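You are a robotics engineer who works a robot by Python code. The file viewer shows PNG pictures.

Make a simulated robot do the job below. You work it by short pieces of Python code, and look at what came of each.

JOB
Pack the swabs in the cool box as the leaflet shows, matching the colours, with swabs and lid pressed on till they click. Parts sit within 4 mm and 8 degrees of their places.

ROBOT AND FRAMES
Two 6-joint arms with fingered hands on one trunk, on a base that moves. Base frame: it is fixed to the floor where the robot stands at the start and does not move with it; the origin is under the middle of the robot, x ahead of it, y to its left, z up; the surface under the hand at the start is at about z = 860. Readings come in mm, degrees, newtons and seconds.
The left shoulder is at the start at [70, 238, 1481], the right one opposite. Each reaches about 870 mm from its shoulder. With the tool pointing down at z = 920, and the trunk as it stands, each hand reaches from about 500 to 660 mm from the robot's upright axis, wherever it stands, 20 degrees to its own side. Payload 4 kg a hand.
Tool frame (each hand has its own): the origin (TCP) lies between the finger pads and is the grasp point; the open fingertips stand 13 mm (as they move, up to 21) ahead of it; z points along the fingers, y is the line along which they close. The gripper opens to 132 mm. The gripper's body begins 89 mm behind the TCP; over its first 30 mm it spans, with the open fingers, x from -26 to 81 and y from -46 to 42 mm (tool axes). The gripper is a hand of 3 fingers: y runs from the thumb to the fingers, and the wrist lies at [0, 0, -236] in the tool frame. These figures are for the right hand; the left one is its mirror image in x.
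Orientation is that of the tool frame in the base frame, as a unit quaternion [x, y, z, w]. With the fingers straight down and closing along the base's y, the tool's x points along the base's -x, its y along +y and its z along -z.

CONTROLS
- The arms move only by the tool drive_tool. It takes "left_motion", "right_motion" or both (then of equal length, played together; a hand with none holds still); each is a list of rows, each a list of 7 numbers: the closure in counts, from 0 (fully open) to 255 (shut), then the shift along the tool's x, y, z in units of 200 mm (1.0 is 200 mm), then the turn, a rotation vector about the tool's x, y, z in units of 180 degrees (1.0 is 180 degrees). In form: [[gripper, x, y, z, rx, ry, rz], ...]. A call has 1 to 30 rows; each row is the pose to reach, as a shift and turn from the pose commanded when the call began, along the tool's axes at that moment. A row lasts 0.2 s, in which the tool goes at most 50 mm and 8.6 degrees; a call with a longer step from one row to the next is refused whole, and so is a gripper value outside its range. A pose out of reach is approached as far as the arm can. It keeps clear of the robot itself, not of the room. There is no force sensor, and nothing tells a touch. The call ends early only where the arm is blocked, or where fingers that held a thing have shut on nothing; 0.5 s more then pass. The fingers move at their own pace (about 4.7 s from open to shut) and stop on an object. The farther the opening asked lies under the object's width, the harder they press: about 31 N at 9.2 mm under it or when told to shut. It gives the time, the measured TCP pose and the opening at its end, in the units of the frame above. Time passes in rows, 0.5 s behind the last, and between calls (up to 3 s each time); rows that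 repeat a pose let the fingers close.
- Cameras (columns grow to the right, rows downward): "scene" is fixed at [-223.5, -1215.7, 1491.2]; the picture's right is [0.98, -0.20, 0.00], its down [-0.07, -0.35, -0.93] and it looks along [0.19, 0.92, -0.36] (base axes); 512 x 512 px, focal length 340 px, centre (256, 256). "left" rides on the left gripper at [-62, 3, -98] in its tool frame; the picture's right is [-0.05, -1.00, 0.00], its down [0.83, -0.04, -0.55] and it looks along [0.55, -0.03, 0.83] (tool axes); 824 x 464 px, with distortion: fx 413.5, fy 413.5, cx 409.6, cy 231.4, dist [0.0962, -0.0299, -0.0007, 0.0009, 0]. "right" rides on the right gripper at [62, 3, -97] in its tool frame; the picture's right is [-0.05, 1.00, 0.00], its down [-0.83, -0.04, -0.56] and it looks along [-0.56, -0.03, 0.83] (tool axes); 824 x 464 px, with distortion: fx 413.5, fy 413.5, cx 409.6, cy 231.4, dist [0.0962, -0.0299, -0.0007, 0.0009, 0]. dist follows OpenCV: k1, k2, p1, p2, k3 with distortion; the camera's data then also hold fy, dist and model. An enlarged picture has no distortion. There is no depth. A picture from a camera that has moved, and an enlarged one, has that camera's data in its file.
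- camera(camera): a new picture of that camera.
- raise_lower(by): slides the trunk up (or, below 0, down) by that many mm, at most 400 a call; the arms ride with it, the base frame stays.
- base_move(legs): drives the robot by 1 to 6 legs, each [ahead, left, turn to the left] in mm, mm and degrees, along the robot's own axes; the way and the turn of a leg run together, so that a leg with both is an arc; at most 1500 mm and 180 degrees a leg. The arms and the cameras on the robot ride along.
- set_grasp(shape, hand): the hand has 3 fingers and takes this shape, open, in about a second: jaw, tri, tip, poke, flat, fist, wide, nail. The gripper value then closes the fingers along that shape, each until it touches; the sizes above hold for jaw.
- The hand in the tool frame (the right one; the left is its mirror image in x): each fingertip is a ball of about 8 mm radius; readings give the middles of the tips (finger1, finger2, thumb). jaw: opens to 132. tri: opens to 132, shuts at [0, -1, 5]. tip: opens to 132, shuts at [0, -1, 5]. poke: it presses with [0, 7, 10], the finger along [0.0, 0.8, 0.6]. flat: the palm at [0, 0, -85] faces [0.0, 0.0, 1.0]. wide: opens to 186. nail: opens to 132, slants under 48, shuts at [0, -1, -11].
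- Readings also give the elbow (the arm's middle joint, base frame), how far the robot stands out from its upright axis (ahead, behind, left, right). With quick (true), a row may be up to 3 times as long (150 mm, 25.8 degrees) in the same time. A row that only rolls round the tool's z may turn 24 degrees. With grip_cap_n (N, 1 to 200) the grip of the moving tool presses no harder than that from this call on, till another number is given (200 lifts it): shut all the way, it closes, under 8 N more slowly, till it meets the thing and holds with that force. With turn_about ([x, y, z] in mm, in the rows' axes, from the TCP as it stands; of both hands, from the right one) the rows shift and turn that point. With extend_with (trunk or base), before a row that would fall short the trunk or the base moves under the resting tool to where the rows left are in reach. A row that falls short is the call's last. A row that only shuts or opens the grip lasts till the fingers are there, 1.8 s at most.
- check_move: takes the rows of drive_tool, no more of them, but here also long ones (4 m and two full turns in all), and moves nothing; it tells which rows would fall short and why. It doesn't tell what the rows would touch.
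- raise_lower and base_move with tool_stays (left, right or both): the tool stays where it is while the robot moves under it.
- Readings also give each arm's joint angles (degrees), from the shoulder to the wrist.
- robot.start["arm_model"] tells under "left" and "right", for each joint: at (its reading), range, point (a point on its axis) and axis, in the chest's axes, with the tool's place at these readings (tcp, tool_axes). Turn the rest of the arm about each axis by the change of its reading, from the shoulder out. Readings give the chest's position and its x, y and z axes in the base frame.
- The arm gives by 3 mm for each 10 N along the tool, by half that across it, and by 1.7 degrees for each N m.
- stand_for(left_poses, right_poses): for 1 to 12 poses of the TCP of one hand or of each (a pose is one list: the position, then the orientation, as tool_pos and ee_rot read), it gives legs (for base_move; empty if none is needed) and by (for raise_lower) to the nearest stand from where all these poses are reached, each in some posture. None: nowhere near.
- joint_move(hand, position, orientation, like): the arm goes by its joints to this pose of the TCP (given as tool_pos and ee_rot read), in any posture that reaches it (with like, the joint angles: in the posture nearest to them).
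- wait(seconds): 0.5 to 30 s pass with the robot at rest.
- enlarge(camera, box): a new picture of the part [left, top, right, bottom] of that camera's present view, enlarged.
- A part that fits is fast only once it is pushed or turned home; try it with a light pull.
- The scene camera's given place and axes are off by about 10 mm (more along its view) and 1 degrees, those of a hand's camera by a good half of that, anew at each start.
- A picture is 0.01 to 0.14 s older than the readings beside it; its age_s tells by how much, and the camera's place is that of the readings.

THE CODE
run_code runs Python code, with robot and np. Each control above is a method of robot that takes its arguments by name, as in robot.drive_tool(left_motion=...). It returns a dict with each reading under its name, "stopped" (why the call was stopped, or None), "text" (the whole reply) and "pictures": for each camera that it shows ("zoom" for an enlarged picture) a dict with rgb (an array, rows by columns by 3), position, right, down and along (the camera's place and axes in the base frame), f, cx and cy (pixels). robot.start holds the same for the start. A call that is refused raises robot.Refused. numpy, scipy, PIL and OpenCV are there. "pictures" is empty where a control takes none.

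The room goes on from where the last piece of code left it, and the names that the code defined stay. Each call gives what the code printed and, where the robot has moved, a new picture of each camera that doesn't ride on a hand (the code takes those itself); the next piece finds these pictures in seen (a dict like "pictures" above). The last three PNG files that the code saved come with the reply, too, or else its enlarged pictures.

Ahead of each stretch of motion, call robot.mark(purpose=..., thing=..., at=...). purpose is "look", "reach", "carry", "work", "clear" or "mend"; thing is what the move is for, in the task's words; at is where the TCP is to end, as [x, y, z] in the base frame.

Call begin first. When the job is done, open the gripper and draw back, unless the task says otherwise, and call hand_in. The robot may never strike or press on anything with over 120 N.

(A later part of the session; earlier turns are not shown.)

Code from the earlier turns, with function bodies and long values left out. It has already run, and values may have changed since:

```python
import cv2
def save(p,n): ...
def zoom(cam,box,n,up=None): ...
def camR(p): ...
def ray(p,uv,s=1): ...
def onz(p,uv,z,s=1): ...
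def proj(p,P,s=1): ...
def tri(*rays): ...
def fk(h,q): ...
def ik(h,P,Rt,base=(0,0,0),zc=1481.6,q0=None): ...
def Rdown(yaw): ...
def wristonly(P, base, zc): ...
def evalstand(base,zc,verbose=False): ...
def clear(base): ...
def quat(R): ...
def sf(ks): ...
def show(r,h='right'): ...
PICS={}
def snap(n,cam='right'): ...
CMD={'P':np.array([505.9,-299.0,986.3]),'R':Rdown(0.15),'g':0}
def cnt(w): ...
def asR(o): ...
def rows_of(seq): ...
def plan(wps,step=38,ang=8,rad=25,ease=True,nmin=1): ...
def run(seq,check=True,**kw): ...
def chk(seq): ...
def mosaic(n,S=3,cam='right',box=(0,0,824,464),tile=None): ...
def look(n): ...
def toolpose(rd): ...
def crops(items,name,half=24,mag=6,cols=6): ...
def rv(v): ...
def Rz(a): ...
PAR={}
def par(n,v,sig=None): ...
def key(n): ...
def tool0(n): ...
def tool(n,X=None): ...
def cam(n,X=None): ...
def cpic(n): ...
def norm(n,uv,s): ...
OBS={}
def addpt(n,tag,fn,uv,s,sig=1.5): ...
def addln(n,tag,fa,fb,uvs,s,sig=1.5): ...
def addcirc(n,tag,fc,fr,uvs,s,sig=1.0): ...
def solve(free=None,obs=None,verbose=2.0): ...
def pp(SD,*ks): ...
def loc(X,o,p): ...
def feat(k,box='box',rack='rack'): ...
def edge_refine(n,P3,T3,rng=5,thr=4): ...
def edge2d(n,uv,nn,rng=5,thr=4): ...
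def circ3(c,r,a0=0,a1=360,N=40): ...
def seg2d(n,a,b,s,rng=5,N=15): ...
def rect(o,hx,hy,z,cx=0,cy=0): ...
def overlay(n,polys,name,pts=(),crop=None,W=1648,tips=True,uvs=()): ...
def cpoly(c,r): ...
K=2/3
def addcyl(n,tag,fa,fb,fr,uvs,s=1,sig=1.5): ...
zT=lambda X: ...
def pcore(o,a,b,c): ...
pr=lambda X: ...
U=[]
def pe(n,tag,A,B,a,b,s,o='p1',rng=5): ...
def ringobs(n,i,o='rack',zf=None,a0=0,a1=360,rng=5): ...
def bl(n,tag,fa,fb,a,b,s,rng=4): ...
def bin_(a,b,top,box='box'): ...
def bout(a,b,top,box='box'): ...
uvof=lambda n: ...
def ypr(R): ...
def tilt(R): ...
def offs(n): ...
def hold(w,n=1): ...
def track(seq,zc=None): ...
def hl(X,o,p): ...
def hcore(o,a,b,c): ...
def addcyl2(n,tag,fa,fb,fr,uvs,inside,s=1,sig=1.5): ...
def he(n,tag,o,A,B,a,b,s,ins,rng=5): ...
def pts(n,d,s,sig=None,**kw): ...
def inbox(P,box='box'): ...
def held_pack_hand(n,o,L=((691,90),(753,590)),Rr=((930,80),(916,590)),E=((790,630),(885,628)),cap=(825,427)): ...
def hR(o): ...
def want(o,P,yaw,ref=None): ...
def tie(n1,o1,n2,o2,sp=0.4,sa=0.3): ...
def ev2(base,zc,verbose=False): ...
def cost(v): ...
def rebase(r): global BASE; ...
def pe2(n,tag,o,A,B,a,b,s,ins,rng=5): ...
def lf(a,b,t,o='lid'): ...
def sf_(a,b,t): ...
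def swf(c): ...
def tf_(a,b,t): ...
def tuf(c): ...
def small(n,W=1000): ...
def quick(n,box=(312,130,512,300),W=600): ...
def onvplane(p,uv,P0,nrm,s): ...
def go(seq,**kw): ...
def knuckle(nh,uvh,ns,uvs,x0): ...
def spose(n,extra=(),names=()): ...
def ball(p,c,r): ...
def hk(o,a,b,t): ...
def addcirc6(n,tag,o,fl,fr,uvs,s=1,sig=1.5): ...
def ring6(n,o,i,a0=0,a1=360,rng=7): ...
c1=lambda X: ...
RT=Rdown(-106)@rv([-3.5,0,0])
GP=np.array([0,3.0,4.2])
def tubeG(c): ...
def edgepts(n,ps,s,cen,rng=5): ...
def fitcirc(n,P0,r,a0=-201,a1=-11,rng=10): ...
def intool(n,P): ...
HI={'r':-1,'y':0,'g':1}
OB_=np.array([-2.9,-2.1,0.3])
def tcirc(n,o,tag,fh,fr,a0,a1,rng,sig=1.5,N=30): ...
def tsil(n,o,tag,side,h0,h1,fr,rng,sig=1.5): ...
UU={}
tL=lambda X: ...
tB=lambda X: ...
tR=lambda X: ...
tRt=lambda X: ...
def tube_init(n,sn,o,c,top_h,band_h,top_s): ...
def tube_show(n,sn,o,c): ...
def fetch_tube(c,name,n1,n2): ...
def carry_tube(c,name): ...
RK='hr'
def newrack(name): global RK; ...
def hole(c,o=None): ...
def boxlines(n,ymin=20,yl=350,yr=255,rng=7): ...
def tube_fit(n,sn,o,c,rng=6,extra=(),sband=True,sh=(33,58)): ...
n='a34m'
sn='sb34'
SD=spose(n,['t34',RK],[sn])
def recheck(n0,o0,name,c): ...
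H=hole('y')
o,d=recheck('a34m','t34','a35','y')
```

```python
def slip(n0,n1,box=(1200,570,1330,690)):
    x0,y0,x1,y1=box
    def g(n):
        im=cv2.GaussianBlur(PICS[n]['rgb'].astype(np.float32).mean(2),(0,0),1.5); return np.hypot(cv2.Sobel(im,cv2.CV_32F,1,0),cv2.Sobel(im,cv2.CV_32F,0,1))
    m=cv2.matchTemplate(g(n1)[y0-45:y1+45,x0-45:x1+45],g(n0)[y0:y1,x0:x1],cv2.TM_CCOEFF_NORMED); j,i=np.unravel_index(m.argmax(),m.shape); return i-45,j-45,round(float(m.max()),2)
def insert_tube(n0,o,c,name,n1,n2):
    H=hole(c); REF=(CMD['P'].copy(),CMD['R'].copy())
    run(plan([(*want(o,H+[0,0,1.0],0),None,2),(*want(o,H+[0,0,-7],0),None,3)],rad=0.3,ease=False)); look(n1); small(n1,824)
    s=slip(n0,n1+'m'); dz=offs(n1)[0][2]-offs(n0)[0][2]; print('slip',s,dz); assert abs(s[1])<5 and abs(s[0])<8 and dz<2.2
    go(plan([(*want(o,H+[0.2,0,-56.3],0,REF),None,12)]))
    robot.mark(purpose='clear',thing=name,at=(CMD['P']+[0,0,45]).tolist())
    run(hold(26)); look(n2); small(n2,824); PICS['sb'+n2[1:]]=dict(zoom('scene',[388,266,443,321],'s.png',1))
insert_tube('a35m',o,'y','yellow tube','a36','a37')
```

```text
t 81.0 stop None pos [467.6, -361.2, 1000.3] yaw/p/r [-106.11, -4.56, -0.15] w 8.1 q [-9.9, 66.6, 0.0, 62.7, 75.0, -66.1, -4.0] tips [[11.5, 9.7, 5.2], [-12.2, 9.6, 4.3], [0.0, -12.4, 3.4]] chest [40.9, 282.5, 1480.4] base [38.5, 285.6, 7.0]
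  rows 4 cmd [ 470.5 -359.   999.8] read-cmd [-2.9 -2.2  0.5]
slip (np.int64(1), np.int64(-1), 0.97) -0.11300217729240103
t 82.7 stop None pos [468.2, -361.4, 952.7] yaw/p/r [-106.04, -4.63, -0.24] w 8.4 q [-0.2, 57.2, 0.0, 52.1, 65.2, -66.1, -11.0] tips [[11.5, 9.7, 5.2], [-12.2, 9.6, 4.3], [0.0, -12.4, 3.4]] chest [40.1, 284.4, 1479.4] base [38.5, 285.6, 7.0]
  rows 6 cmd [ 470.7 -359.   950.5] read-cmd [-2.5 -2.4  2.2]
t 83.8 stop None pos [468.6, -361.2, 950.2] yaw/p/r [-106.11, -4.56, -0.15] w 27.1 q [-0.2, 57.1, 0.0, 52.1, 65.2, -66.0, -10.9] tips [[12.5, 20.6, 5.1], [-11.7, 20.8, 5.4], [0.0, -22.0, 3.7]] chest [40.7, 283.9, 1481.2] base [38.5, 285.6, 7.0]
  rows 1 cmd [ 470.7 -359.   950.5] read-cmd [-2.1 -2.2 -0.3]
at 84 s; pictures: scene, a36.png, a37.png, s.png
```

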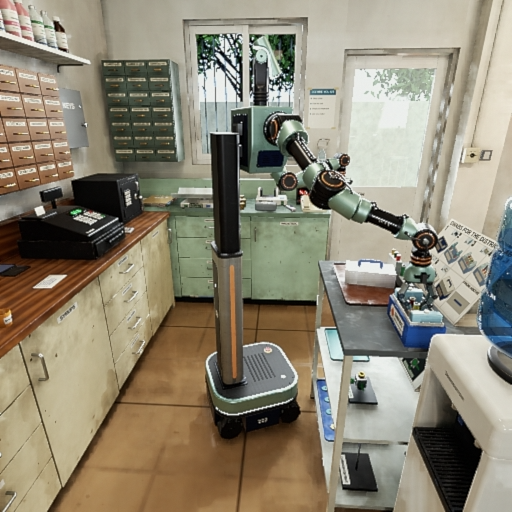

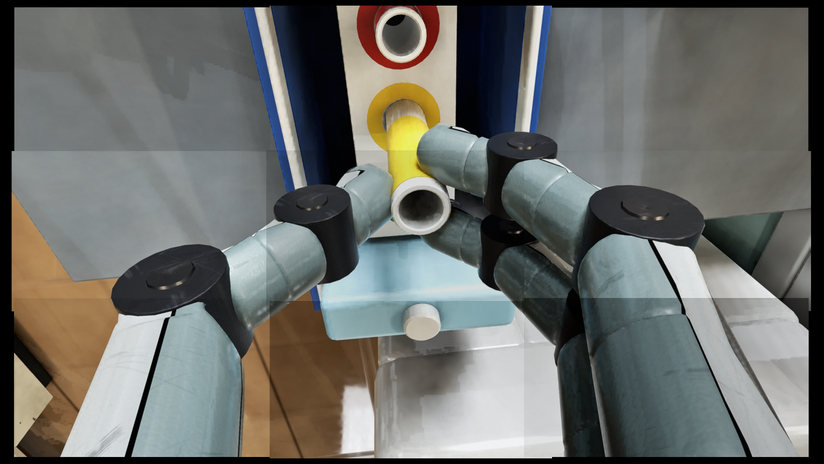

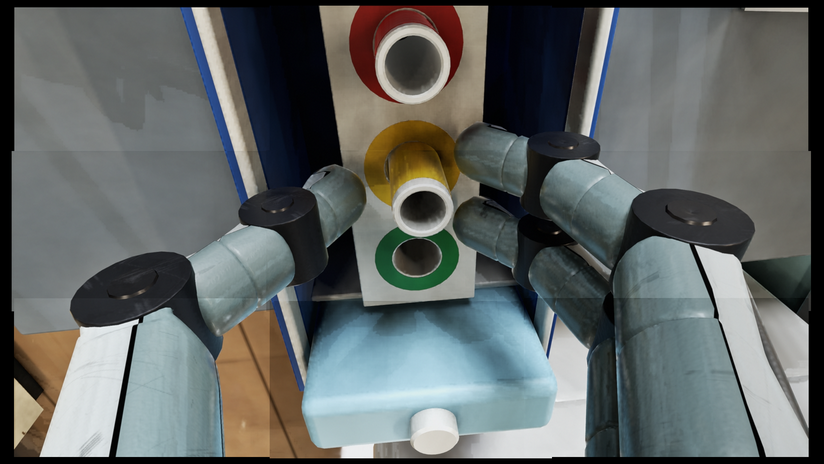

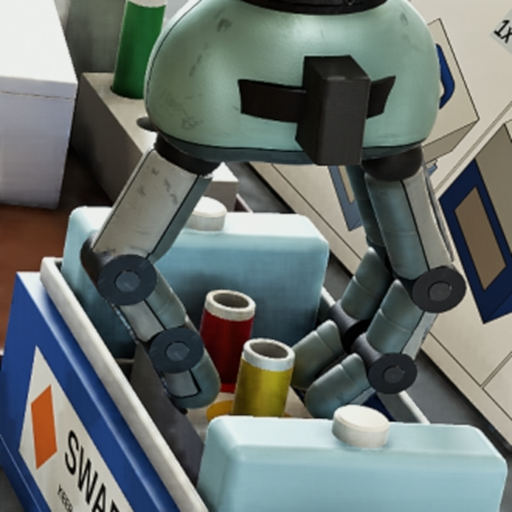

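```python
fetch_tube('g','green tube','a38','a39'); look('a40'); small('a40',824)
```

```text
t 86.9 stop None pos [633.5, -40.5, 968.3] yaw/p/r [-106.06, -3.12, -1.1] w 32.4 q [24.4, 18.8, 0.0, 67.6, 16.1, -89.7, 15.9] tips [[11.4, 23.8, 5.4], [-12.5, 23.0, 6.1], [-0.3, -25.5, 3.6]] chest [41.0, 285.5, 1480.3] base [38.5, 285.6, 7.0]
  rows 13 cmd [634.3 -39.5 966.1] read-cmd [-0.8 -1.   2.2]
[635.5 -42.4 947.1] 0.07 38
t 87.9 stop None pos [630.0, -42.4, 941.2] yaw/p/r [-106.13, -3.14, -0.94] w 24.9 q [24.6, 18.1, 0.0, 62.7, 15.5, -85.1, 14.9] tips [[12.0, 21.7, 4.3], [-11.8, 20.6, 6.0], [-0.2, -21.1, 4.1]] chest [41.0, 285.4, 1480.3] base [38.5, 285.6, 7.0]
  rows 4 cmd [633.9 -40.4 940.6] read-cmd [-3.9 -2.   0.6]
[634.3 -42.  947.1] 0.07 39 [1.4 3.8 3. ]
t 89.6 stop None pos [633.8, -41.5, 942.2] yaw/p/r [-106.12, -3.23, -0.87] w 7.5 q [25.0, 18.0, 0.0, 62.1, 15.4, -84.9, 14.8] tips [[11.3, 12.3, 5.2], [-11.7, 7.6, 3.9], [0.2, -11.1, 2.4]] chest [40.9, 285.4, 1480.3] base [38.5, 285.6, 7.0]
  rows 2 cmd [634.8 -39.6 940.7] read-cmd [-1.  -1.9  1.5]
at 90 s; pictures: scene, a38.png, a39.png, a40.png
```

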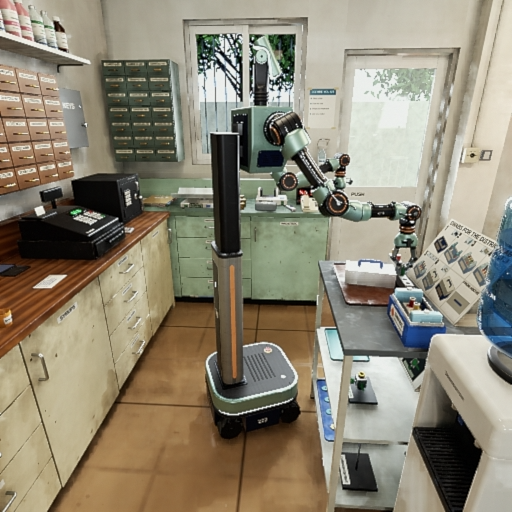

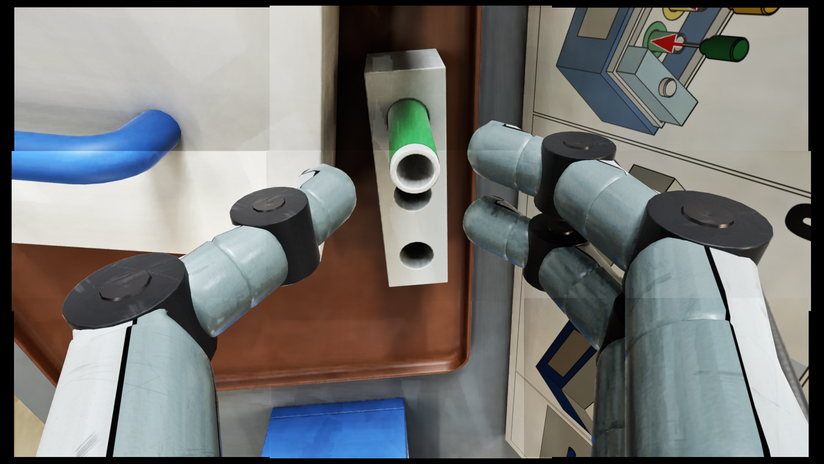

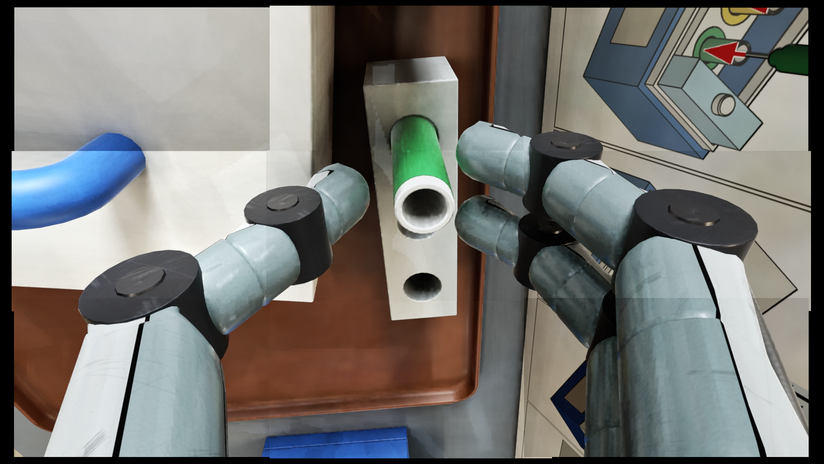

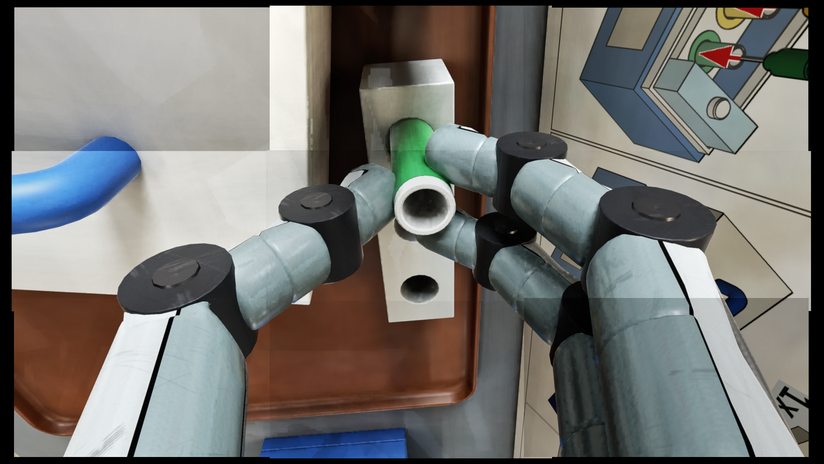

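```python
OB_=np.array([-3.4,-2.6,0.3])
r=carry_tube('g','green tube'); look('a41'); PICS['sb41']=dict(zoom('scene',[392,269,447,324],'s.png',2))
```

```text
t 93.8 stop None pos [457.4, -393.7, 1013.6] yaw/p/r [-106.12, -3.23, -0.87] w 6.6 q [-7.2, 67.6, 0.0, 56.7, 75.5, -68.4, -9.5] tips [[11.3, 12.3, 5.2], [-11.7, 8.5, 5.6], [0.2, -11.1, 2.4]] chest [40.1, 283.3, 1481.9] base [38.5, 285.6, 7.0]
  rows 18 cmd [ 459.9 -393.2 1012.8] read-cmd [-2.5 -0.5  0.8]
at 94 s; pictures: scene, a41.png, s.png
```

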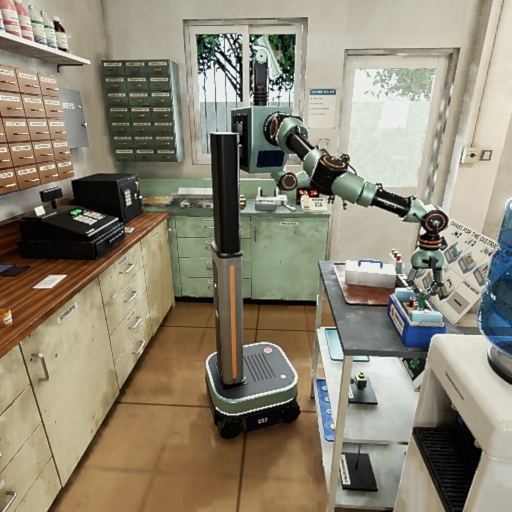

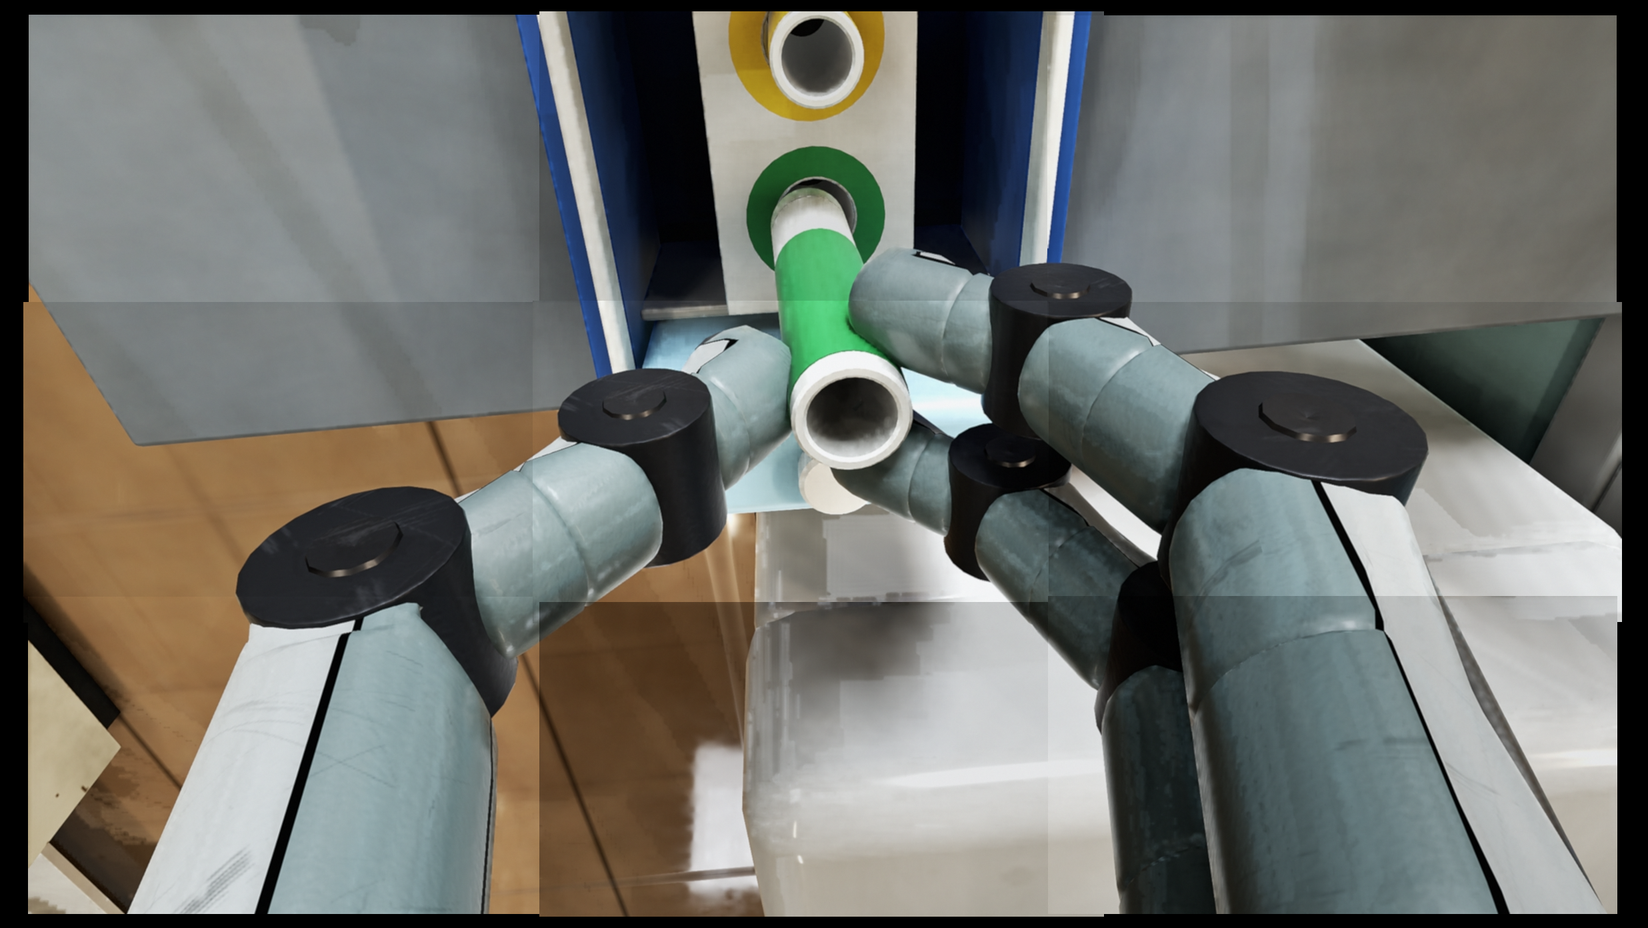

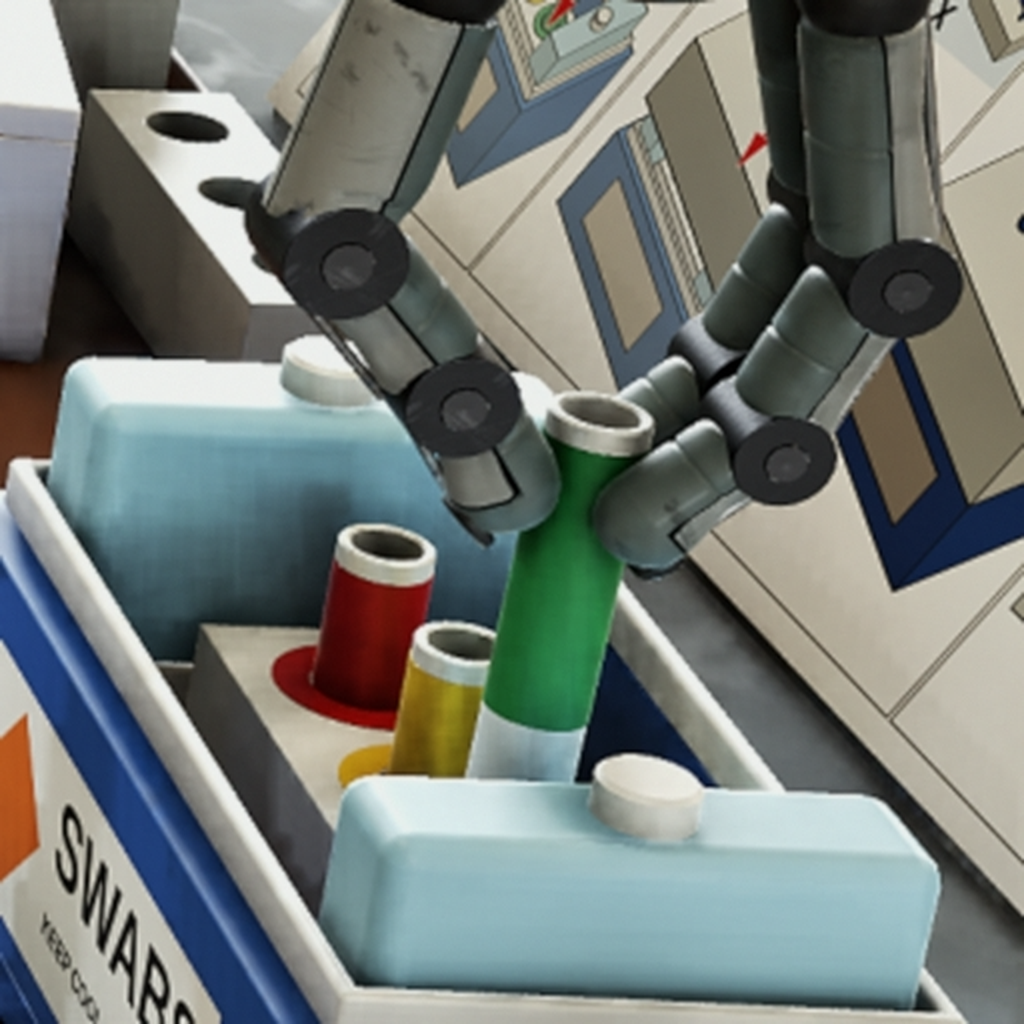

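```python
n='a41m'; sn='sb41'; newrack('hr41')
pts(n,{'tc':(135,445),'dR-':(643,315)},K,sig=2); boxlines(n,rng=10)
addpt(sn,'k1',hk(RK,-1,-1,1),(200,626),2,2.5)
tube_init(n,sn,'t41','g',(851.5,417),(817,228),(602,410)); spose(n,['t41'],[sn]); boxlines(n)
tube_fit(n,sn,'t41','g',sh=(44,58)); tsil(n,'t41','sl2',-1,6,26,lambda X:7.95,4); tsil(n,'t41','sr2',1,6,26,lambda X:7.95,4); tsil(sn,'t41','sr2',1,31,42,tR,4,0.6)
SD=tube_fit(n,sn,'t41','g',rng=4,sh=(44,58)); pp(SD,'t41',RK,'pose_a41'); tube_show(n,sn,'t41','g')
print('yellow top',tri(ray(cpic(n),(817,59),K),ray(cpic(sn),(463,640),2)),hole('y'))
```

```text
rms 0.21
rms 0.37
  big ('a41m', 'top') 3.1
rms 0.34
t41 [459.05, -394.82, 935.48, -0.9, 2.07, -0.0] +- [0.16, 0.26, 0.13, 0.18, 0.13, 0.01]
hr41 [470.59, -361.89, 869.04, -0.13, -0.02, -106.05] +- [0.2, 0.26, 0.03, 0.02, 0.02, 0.22]
pose_a41 [0.36, -0.81, 0.02, 0.03, 0.02, -0.04] +- [0.16, 0.25, 0.22, 0.08, 0.07, 0.07]
bottom-hole [-1.55, 1.55, 6.93] tilt [-0.9, 2.07]
yellow top (array([ 471.2, -361.2,  958.1]), [0.3, 0.3]) [ 470.6 -361.8  928.5]
at 94 s; pictures: o1.png
```

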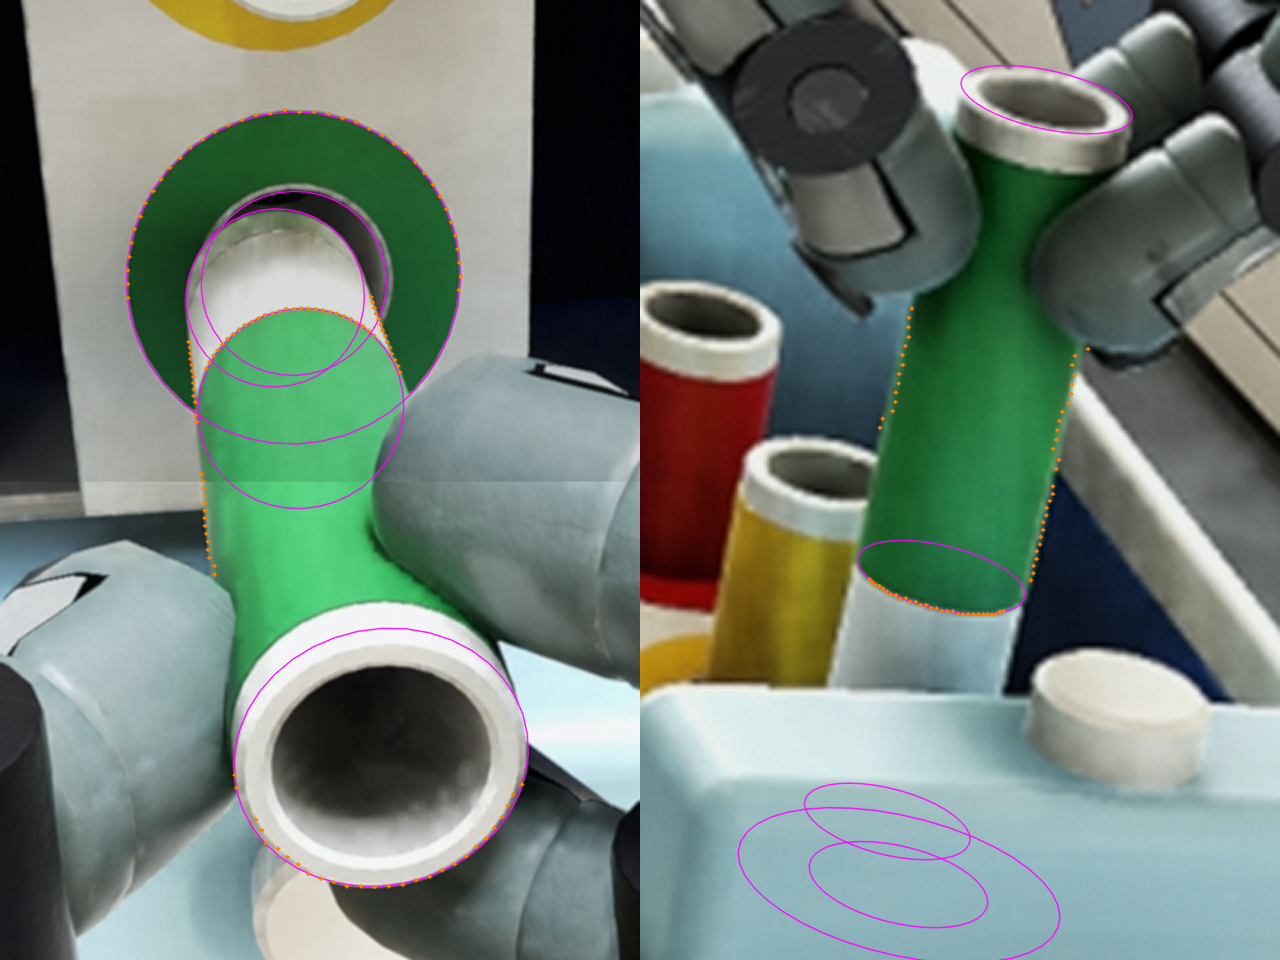

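```python
H=hole('g'); r=go(plan([(*want('t41',H+[0,0,2.0],0),None,3)],ease=False)); o,d=recheck('a41m','t41','a42','g')
assert np.linalg.norm(d[:2])<1.3
def insert_tube(n0,o,c,name,n1,n2):
    H=hole(c); REF=(CMD['P'].copy(),CMD['R'].copy())
    run(plan([(*want(o,H+[0,0,1.0],0),None,2),(*want(o,H+[0,0,-7],0),None,3)],rad=0.3,ease=False)); look(n1); small(n1,824)
    s=slip(n0,n1+'m'); dz=offs(n1)[0][2]-offs(n0)[0][2]; print('slip',s,dz); assert abs(s[1])<5 and abs(s[0])<8 and dz<2.2
    go(plan([(*want(o,H+[0.0,0,-55.2],0,REF),None,12)]))
    robot.mark(purpose='clear',thing=name,at=(CMD['P']+[0,0,45]).tolist())
    run(hold(26)); look(n2); PICS['sb'+n2[1:]]=dict(zoom('scene',[388,266,443,321],'s.png',1))
insert_tube('a42m',o,'g','green tube','a43','a44')
```

```text
t 95.3 stop None pos [455.4, -397.2, 1005.9] yaw/p/r [-106.03, -5.32, -0.01] w 6.6 q [-9.5, 68.1, 0.0, 55.9, 79.6, -64.9, -11.6] tips [[11.3, 12.3, 5.2], [-11.7, 8.5, 5.6], [0.2, -11.1, 2.4]] chest [40.1, 283.3, 1481.9] base [38.5, 285.6, 7.0]
  rows 2 cmd [ 458.7 -396.  1007.8] read-cmd [-3.3 -1.2 -1.9]
rms 0.18
rms 0.18
rms 0.18
recheck bottom-hole [-1.19, 0.28, 0.63] [-0.09, -0.14]
t 97.1 stop None pos [455.9, -398.1, 1000.4] yaw/p/r [-106.12, -5.41, 0.05] w 6.7 q [-7.1, 66.4, 0.0, 53.9, 77.4, -65.6, -12.8] tips [[11.3, 12.3, 5.2], [-11.7, 8.5, 5.6], [0.2, -11.1, 2.4]] chest [40.3, 283.3, 1481.9] base [38.5, 285.6, 7.0]
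  rows 4 cmd [ 460.1 -396.4 1000.2] read-cmd [-4.2 -1.7  0.2]
slip (np.int64(-3), np.int64(5), 0.95) 2.1552460845846326
Traceback (most recent call last):
  File "code71", line 11, in <module>
    insert_tube('a42m',o,'g','green tube','a43','a44')
    ~~~~~~~~~~~^^^^^^^^^^^^^^^^^^^^^^^^^^^^^^^^^^^^^^^
  File "code71", line 7, in insert_tube
    s=slip(n0,n1+'m'); dz=offs(n1)[0][2]-offs(n0)[0][2]; print('slip',s,dz); assert abs(s[1])<5 and abs(s[0])<8 and dz<2.2
                                                                                    ^^^^^^^^^^^^^^^^^^^^^^^^^^^^^^^^^^^^^^
AssertionError
at 97 s; pictures: scene, a42.png, a43.png
```

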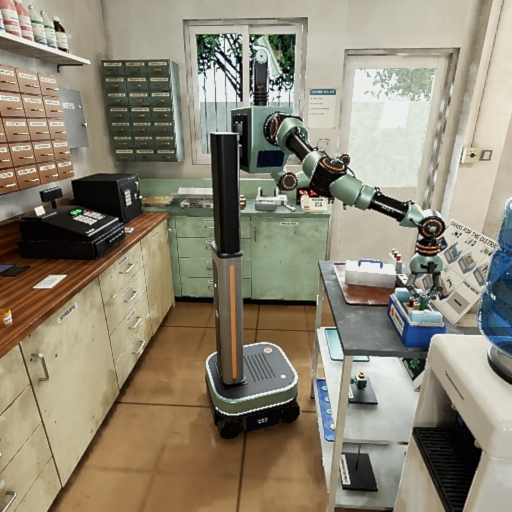

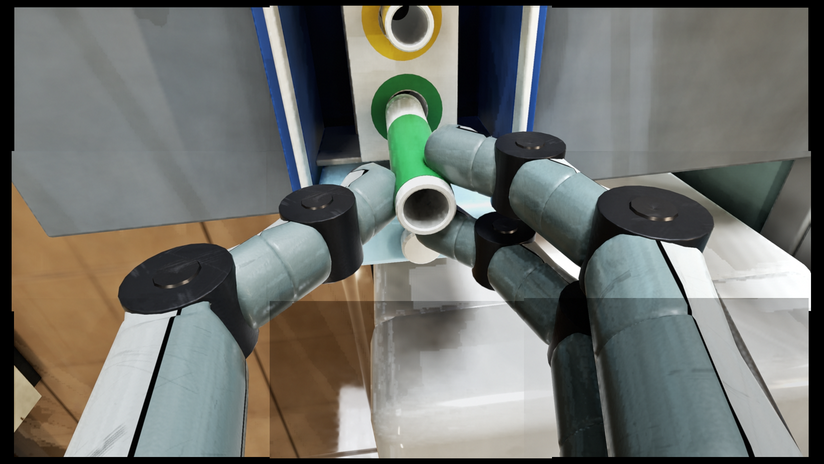

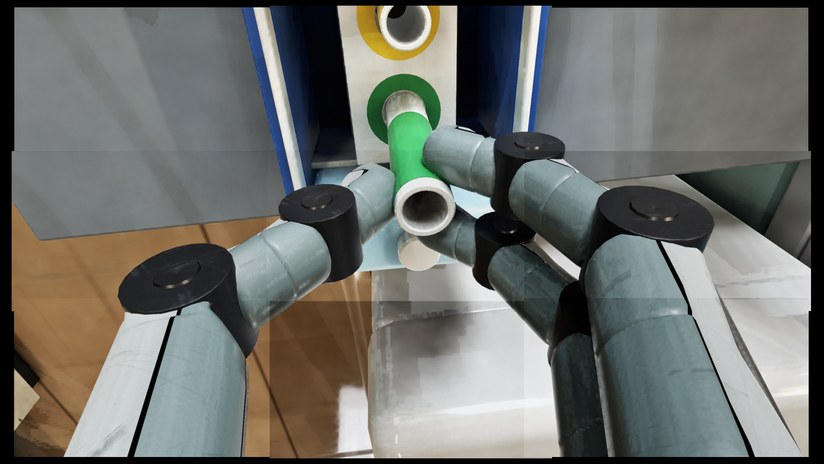

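```python
PICS['sb43']=dict(zoom('scene',[392,269,447,324],'s.png',2))
n='a43m'; sn='sb43'; newrack('hr43'); boxlines(n,rng=10)
P,R=tool(n); par('t43',np.r_[hole('g')[:2],922,1,0,0],[20,20,5,5,5,0.01])
addpt(n,'i_top',lambda X:hl(X,'t43',[0,0,tL(X)]),(849.5,420.5),K,2)
addpt(n,'i_band',lambda X:hl(X,'t43',[8*np.cos(np.radians(74)),8*np.sin(np.radians(74)),tB(X)]),(817,222),K,4)
OBS[(n,'z')]=lambda X,C:np.array([(X['t43'][2]-923.4)/1.0])
spose(n,['t43']); boxlines(n)
for rg in (6,4,4): SD=tube_fit(n,sn,'t43','g',rng=rg,sh=(48,58))
tsil(n,'t43','sl2',-1,12,26,lambda X:7.95,4); tsil(n,'t43','sr2',1,12,26,lambda X:7.95,4); SD=spose(n,['t43',RK],[sn])
pp(SD,'t43',RK,'pose_a43'); tube_show(n,sn,'t43','g')
```

```text
rms 0.19
rms 0.52
  big ('sb43', 'sl') 3.1
  big ('sb43', 'band') 6.2
rms 0.61
  big ('sb43', 'band') 8.1
rms 0.63
  big ('sb43', 'band') 8.5
rms 0.62
  big ('sb43', 'band') 8.6
t43 [461.37, -396.92, 924.17, 1.01, -1.03, 0.0] +- [0.19, 0.37, 0.19, 0.21, 0.14, 0.01]
hr43 [470.47, -362.65, 869.04, -0.13, -0.02, -106.04] +- [0.24, 0.37, 0.03, 0.02, 0.02, 0.29]
pose_a43 [0.38, -1.2, -0.35, 0.01, 0.05, 0.02] +- [0.19, 0.35, 0.21, 0.08, 0.08, 0.08]
bottom-hole [0.88, 0.22, -4.38] tilt [1.01, -1.03]
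at 97 s; pictures: s.png, o1.png
```

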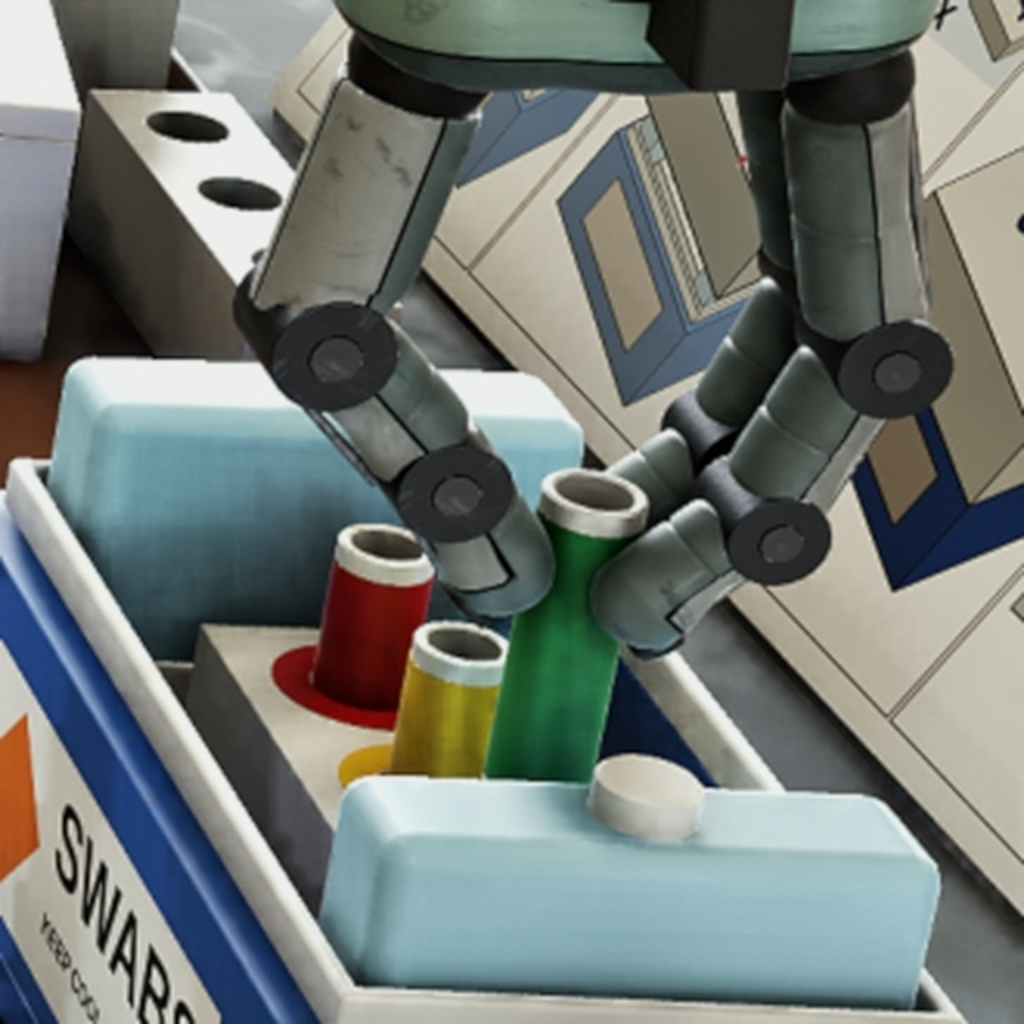

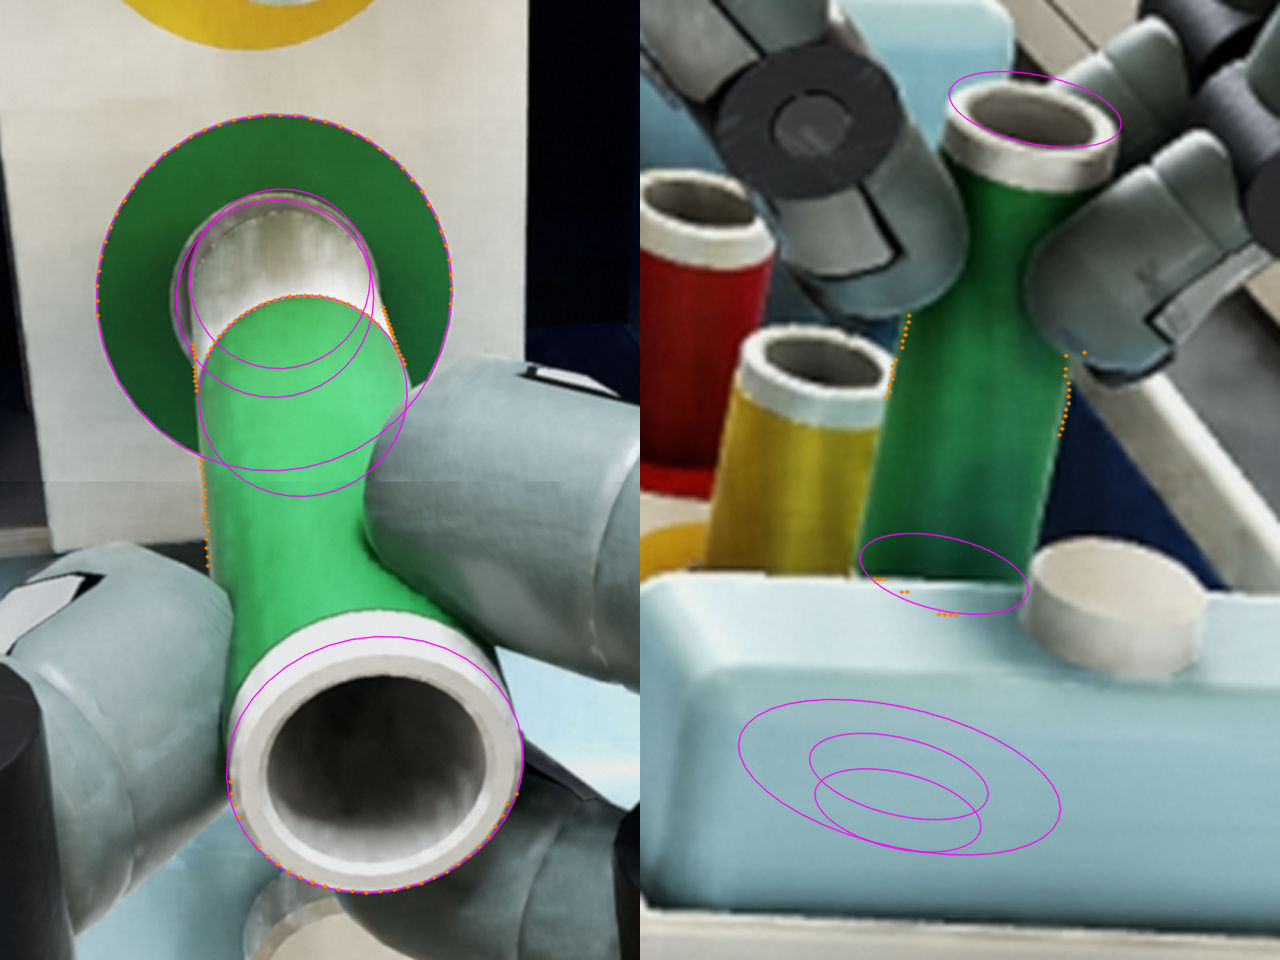

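```python
del OBS[(sn,'band')]; addpt(sn,'top',lambda X:hl(X,'t43',[0,0,tL(X)]),(595,490),2,1.5); spose(n,['t43',RK],[sn])
gp=hl(PAR,'t43',[0,0,75]); H=hole('g'); print(PAR['t43'][:3]-H,gp-H)
dz=H[2]-55.2-PAR['t43'][2]; dxy=np.r_[(H-gp)[:2],0]*0.8; print(dz,dxy)
go(plan([(CMD['P']+dxy+[0,0,-7],CMD['R'],None,7),(CMD['P']+dxy+[0,0,dz],CMD['R'],None,12)],rad=2))
robot.mark(purpose='clear',thing='green tube',at=(CMD['P']+[0,0,45]).tolist())
run(hold(26)); look('a44'); small('a44',824); PICS['sb44']=dict(zoom('scene',[388,266,443,321],'s.png',1)); PICS['sw44']=dict(zoom('scene',[378,240,428,290],'s2.png',1))
```

```text
rms 0.3
[ 0.8  0.2 -5.2] [-0.6 -1.5 69.8]
-50.04369951917192 [0.5 1.2 0. ]
t 98.7 stop None pos [458.5, -395.9, 950.3] yaw/p/r [-106.18, -5.34, 0.14] w 6.7 q [4.7, 57.3, 0.0, 41.3, 67.0, -65.1, -20.7] tips [[11.3, 12.3, 5.2], [-11.7, 8.5, 5.6], [0.2, -11.1, 2.4]] chest [40.4, 283.4, 1481.9] base [38.5, 285.6, 7.0]
  rows 6 cmd [ 460.6 -395.1  950.2] read-cmd [-2.1 -0.8  0.1]
t 99.9 stop None pos [458.6, -395.8, 950.4] yaw/p/r [-106.18, -5.34, 0.14] w 25.5 q [4.6, 57.3, 0.0, 41.4, 67.0, -65.1, -20.6] tips [[12.7, 20.8, 5.5], [-13.1, 21.4, 5.2], [-0.1, -22.4, 3.9]] chest [40.3, 283.5, 1481.9] base [38.5, 285.6, 7.0]
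  rows 1 cmd [ 460.6 -395.1  950.2] read-cmd [-2.  -0.7  0.2]
at 100 s; pictures: scene, a44.png, s.png, s2.png
```

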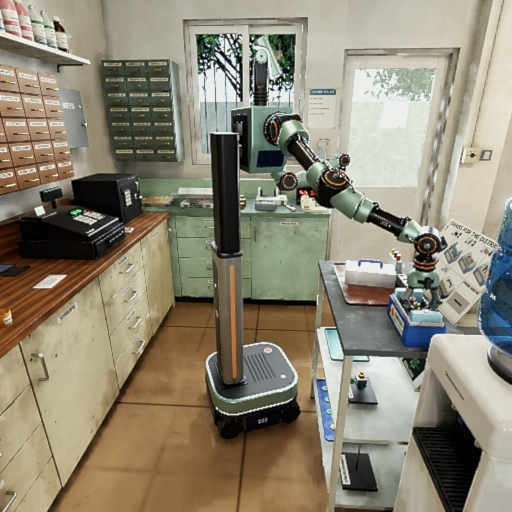

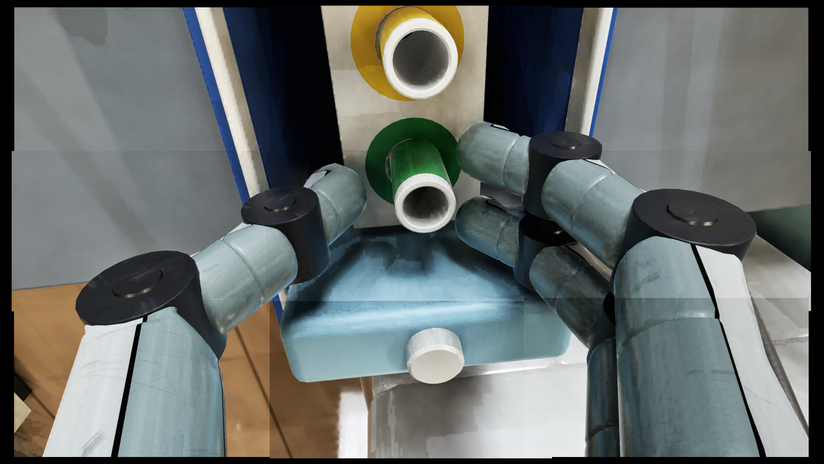

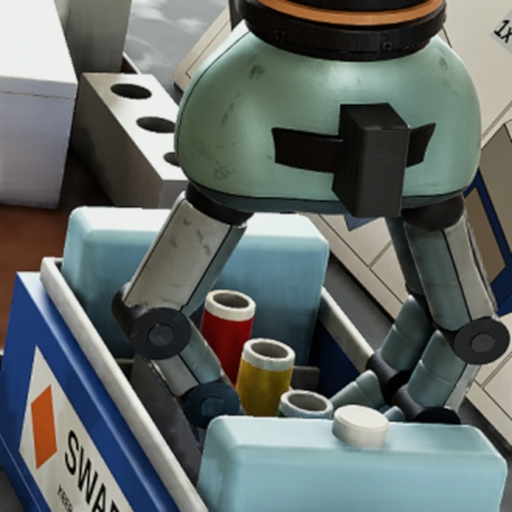

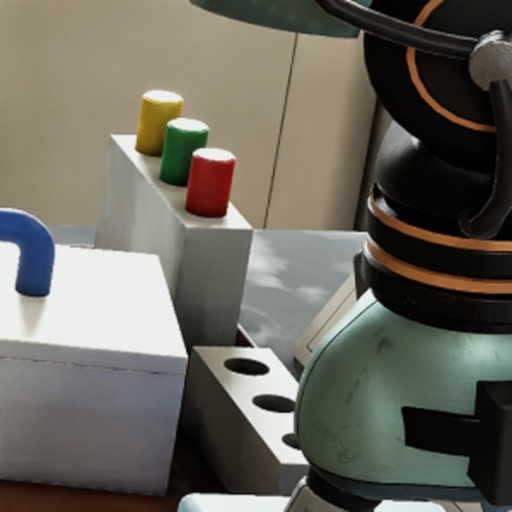

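```python
zs_=zT(PAR)+PAR['sw'][2]; print(zs_)
def swabG(c): return np.r_[PAR['sw'+c],zs_-11]-RT@GP
G=swabG('r'); OS_=np.array([-2.0,-1.3,0.8])
robot.mark(purpose='reach',thing='red swab',at=G.tolist())
seq=plan([(CMD['P']+[0,0,50],RT,34,20),(G-OS_+[-10,-20,52],RT,34,46),(G-OS_+[0,0,28],RT,34,20)],rad=16)
go(seq); look('a45'); PICS['sw45']=dict(zoom('scene',[378,232,428,282],'s2.png',1.5)); PICS['sb45']=dict(zoom('scene',[388,280,443,335],'s.png',1.5))
```

```text
964.4982272175781
t 104.1 stop None pos [648.7, 26.4, 983.9] yaw/p/r [-106.06, -3.24, -0.87] w 33.6 q [27.8, 10.9, 0.0, 68.2, 8.6, -93.0, 18.9] tips [[11.5, 24.4, 5.7], [-12.6, 24.8, 5.0], [-0.5, -26.6, 4.2]] chest [41.0, 285.6, 1480.4] base [38.5, 285.6, 7.0]
  rows 15 cmd [651.9  29.3 984.7] read-cmd [-3.2 -2.9 -0.8]
at 104 s; pictures: scene, a45.png, s2.png, s.png
```

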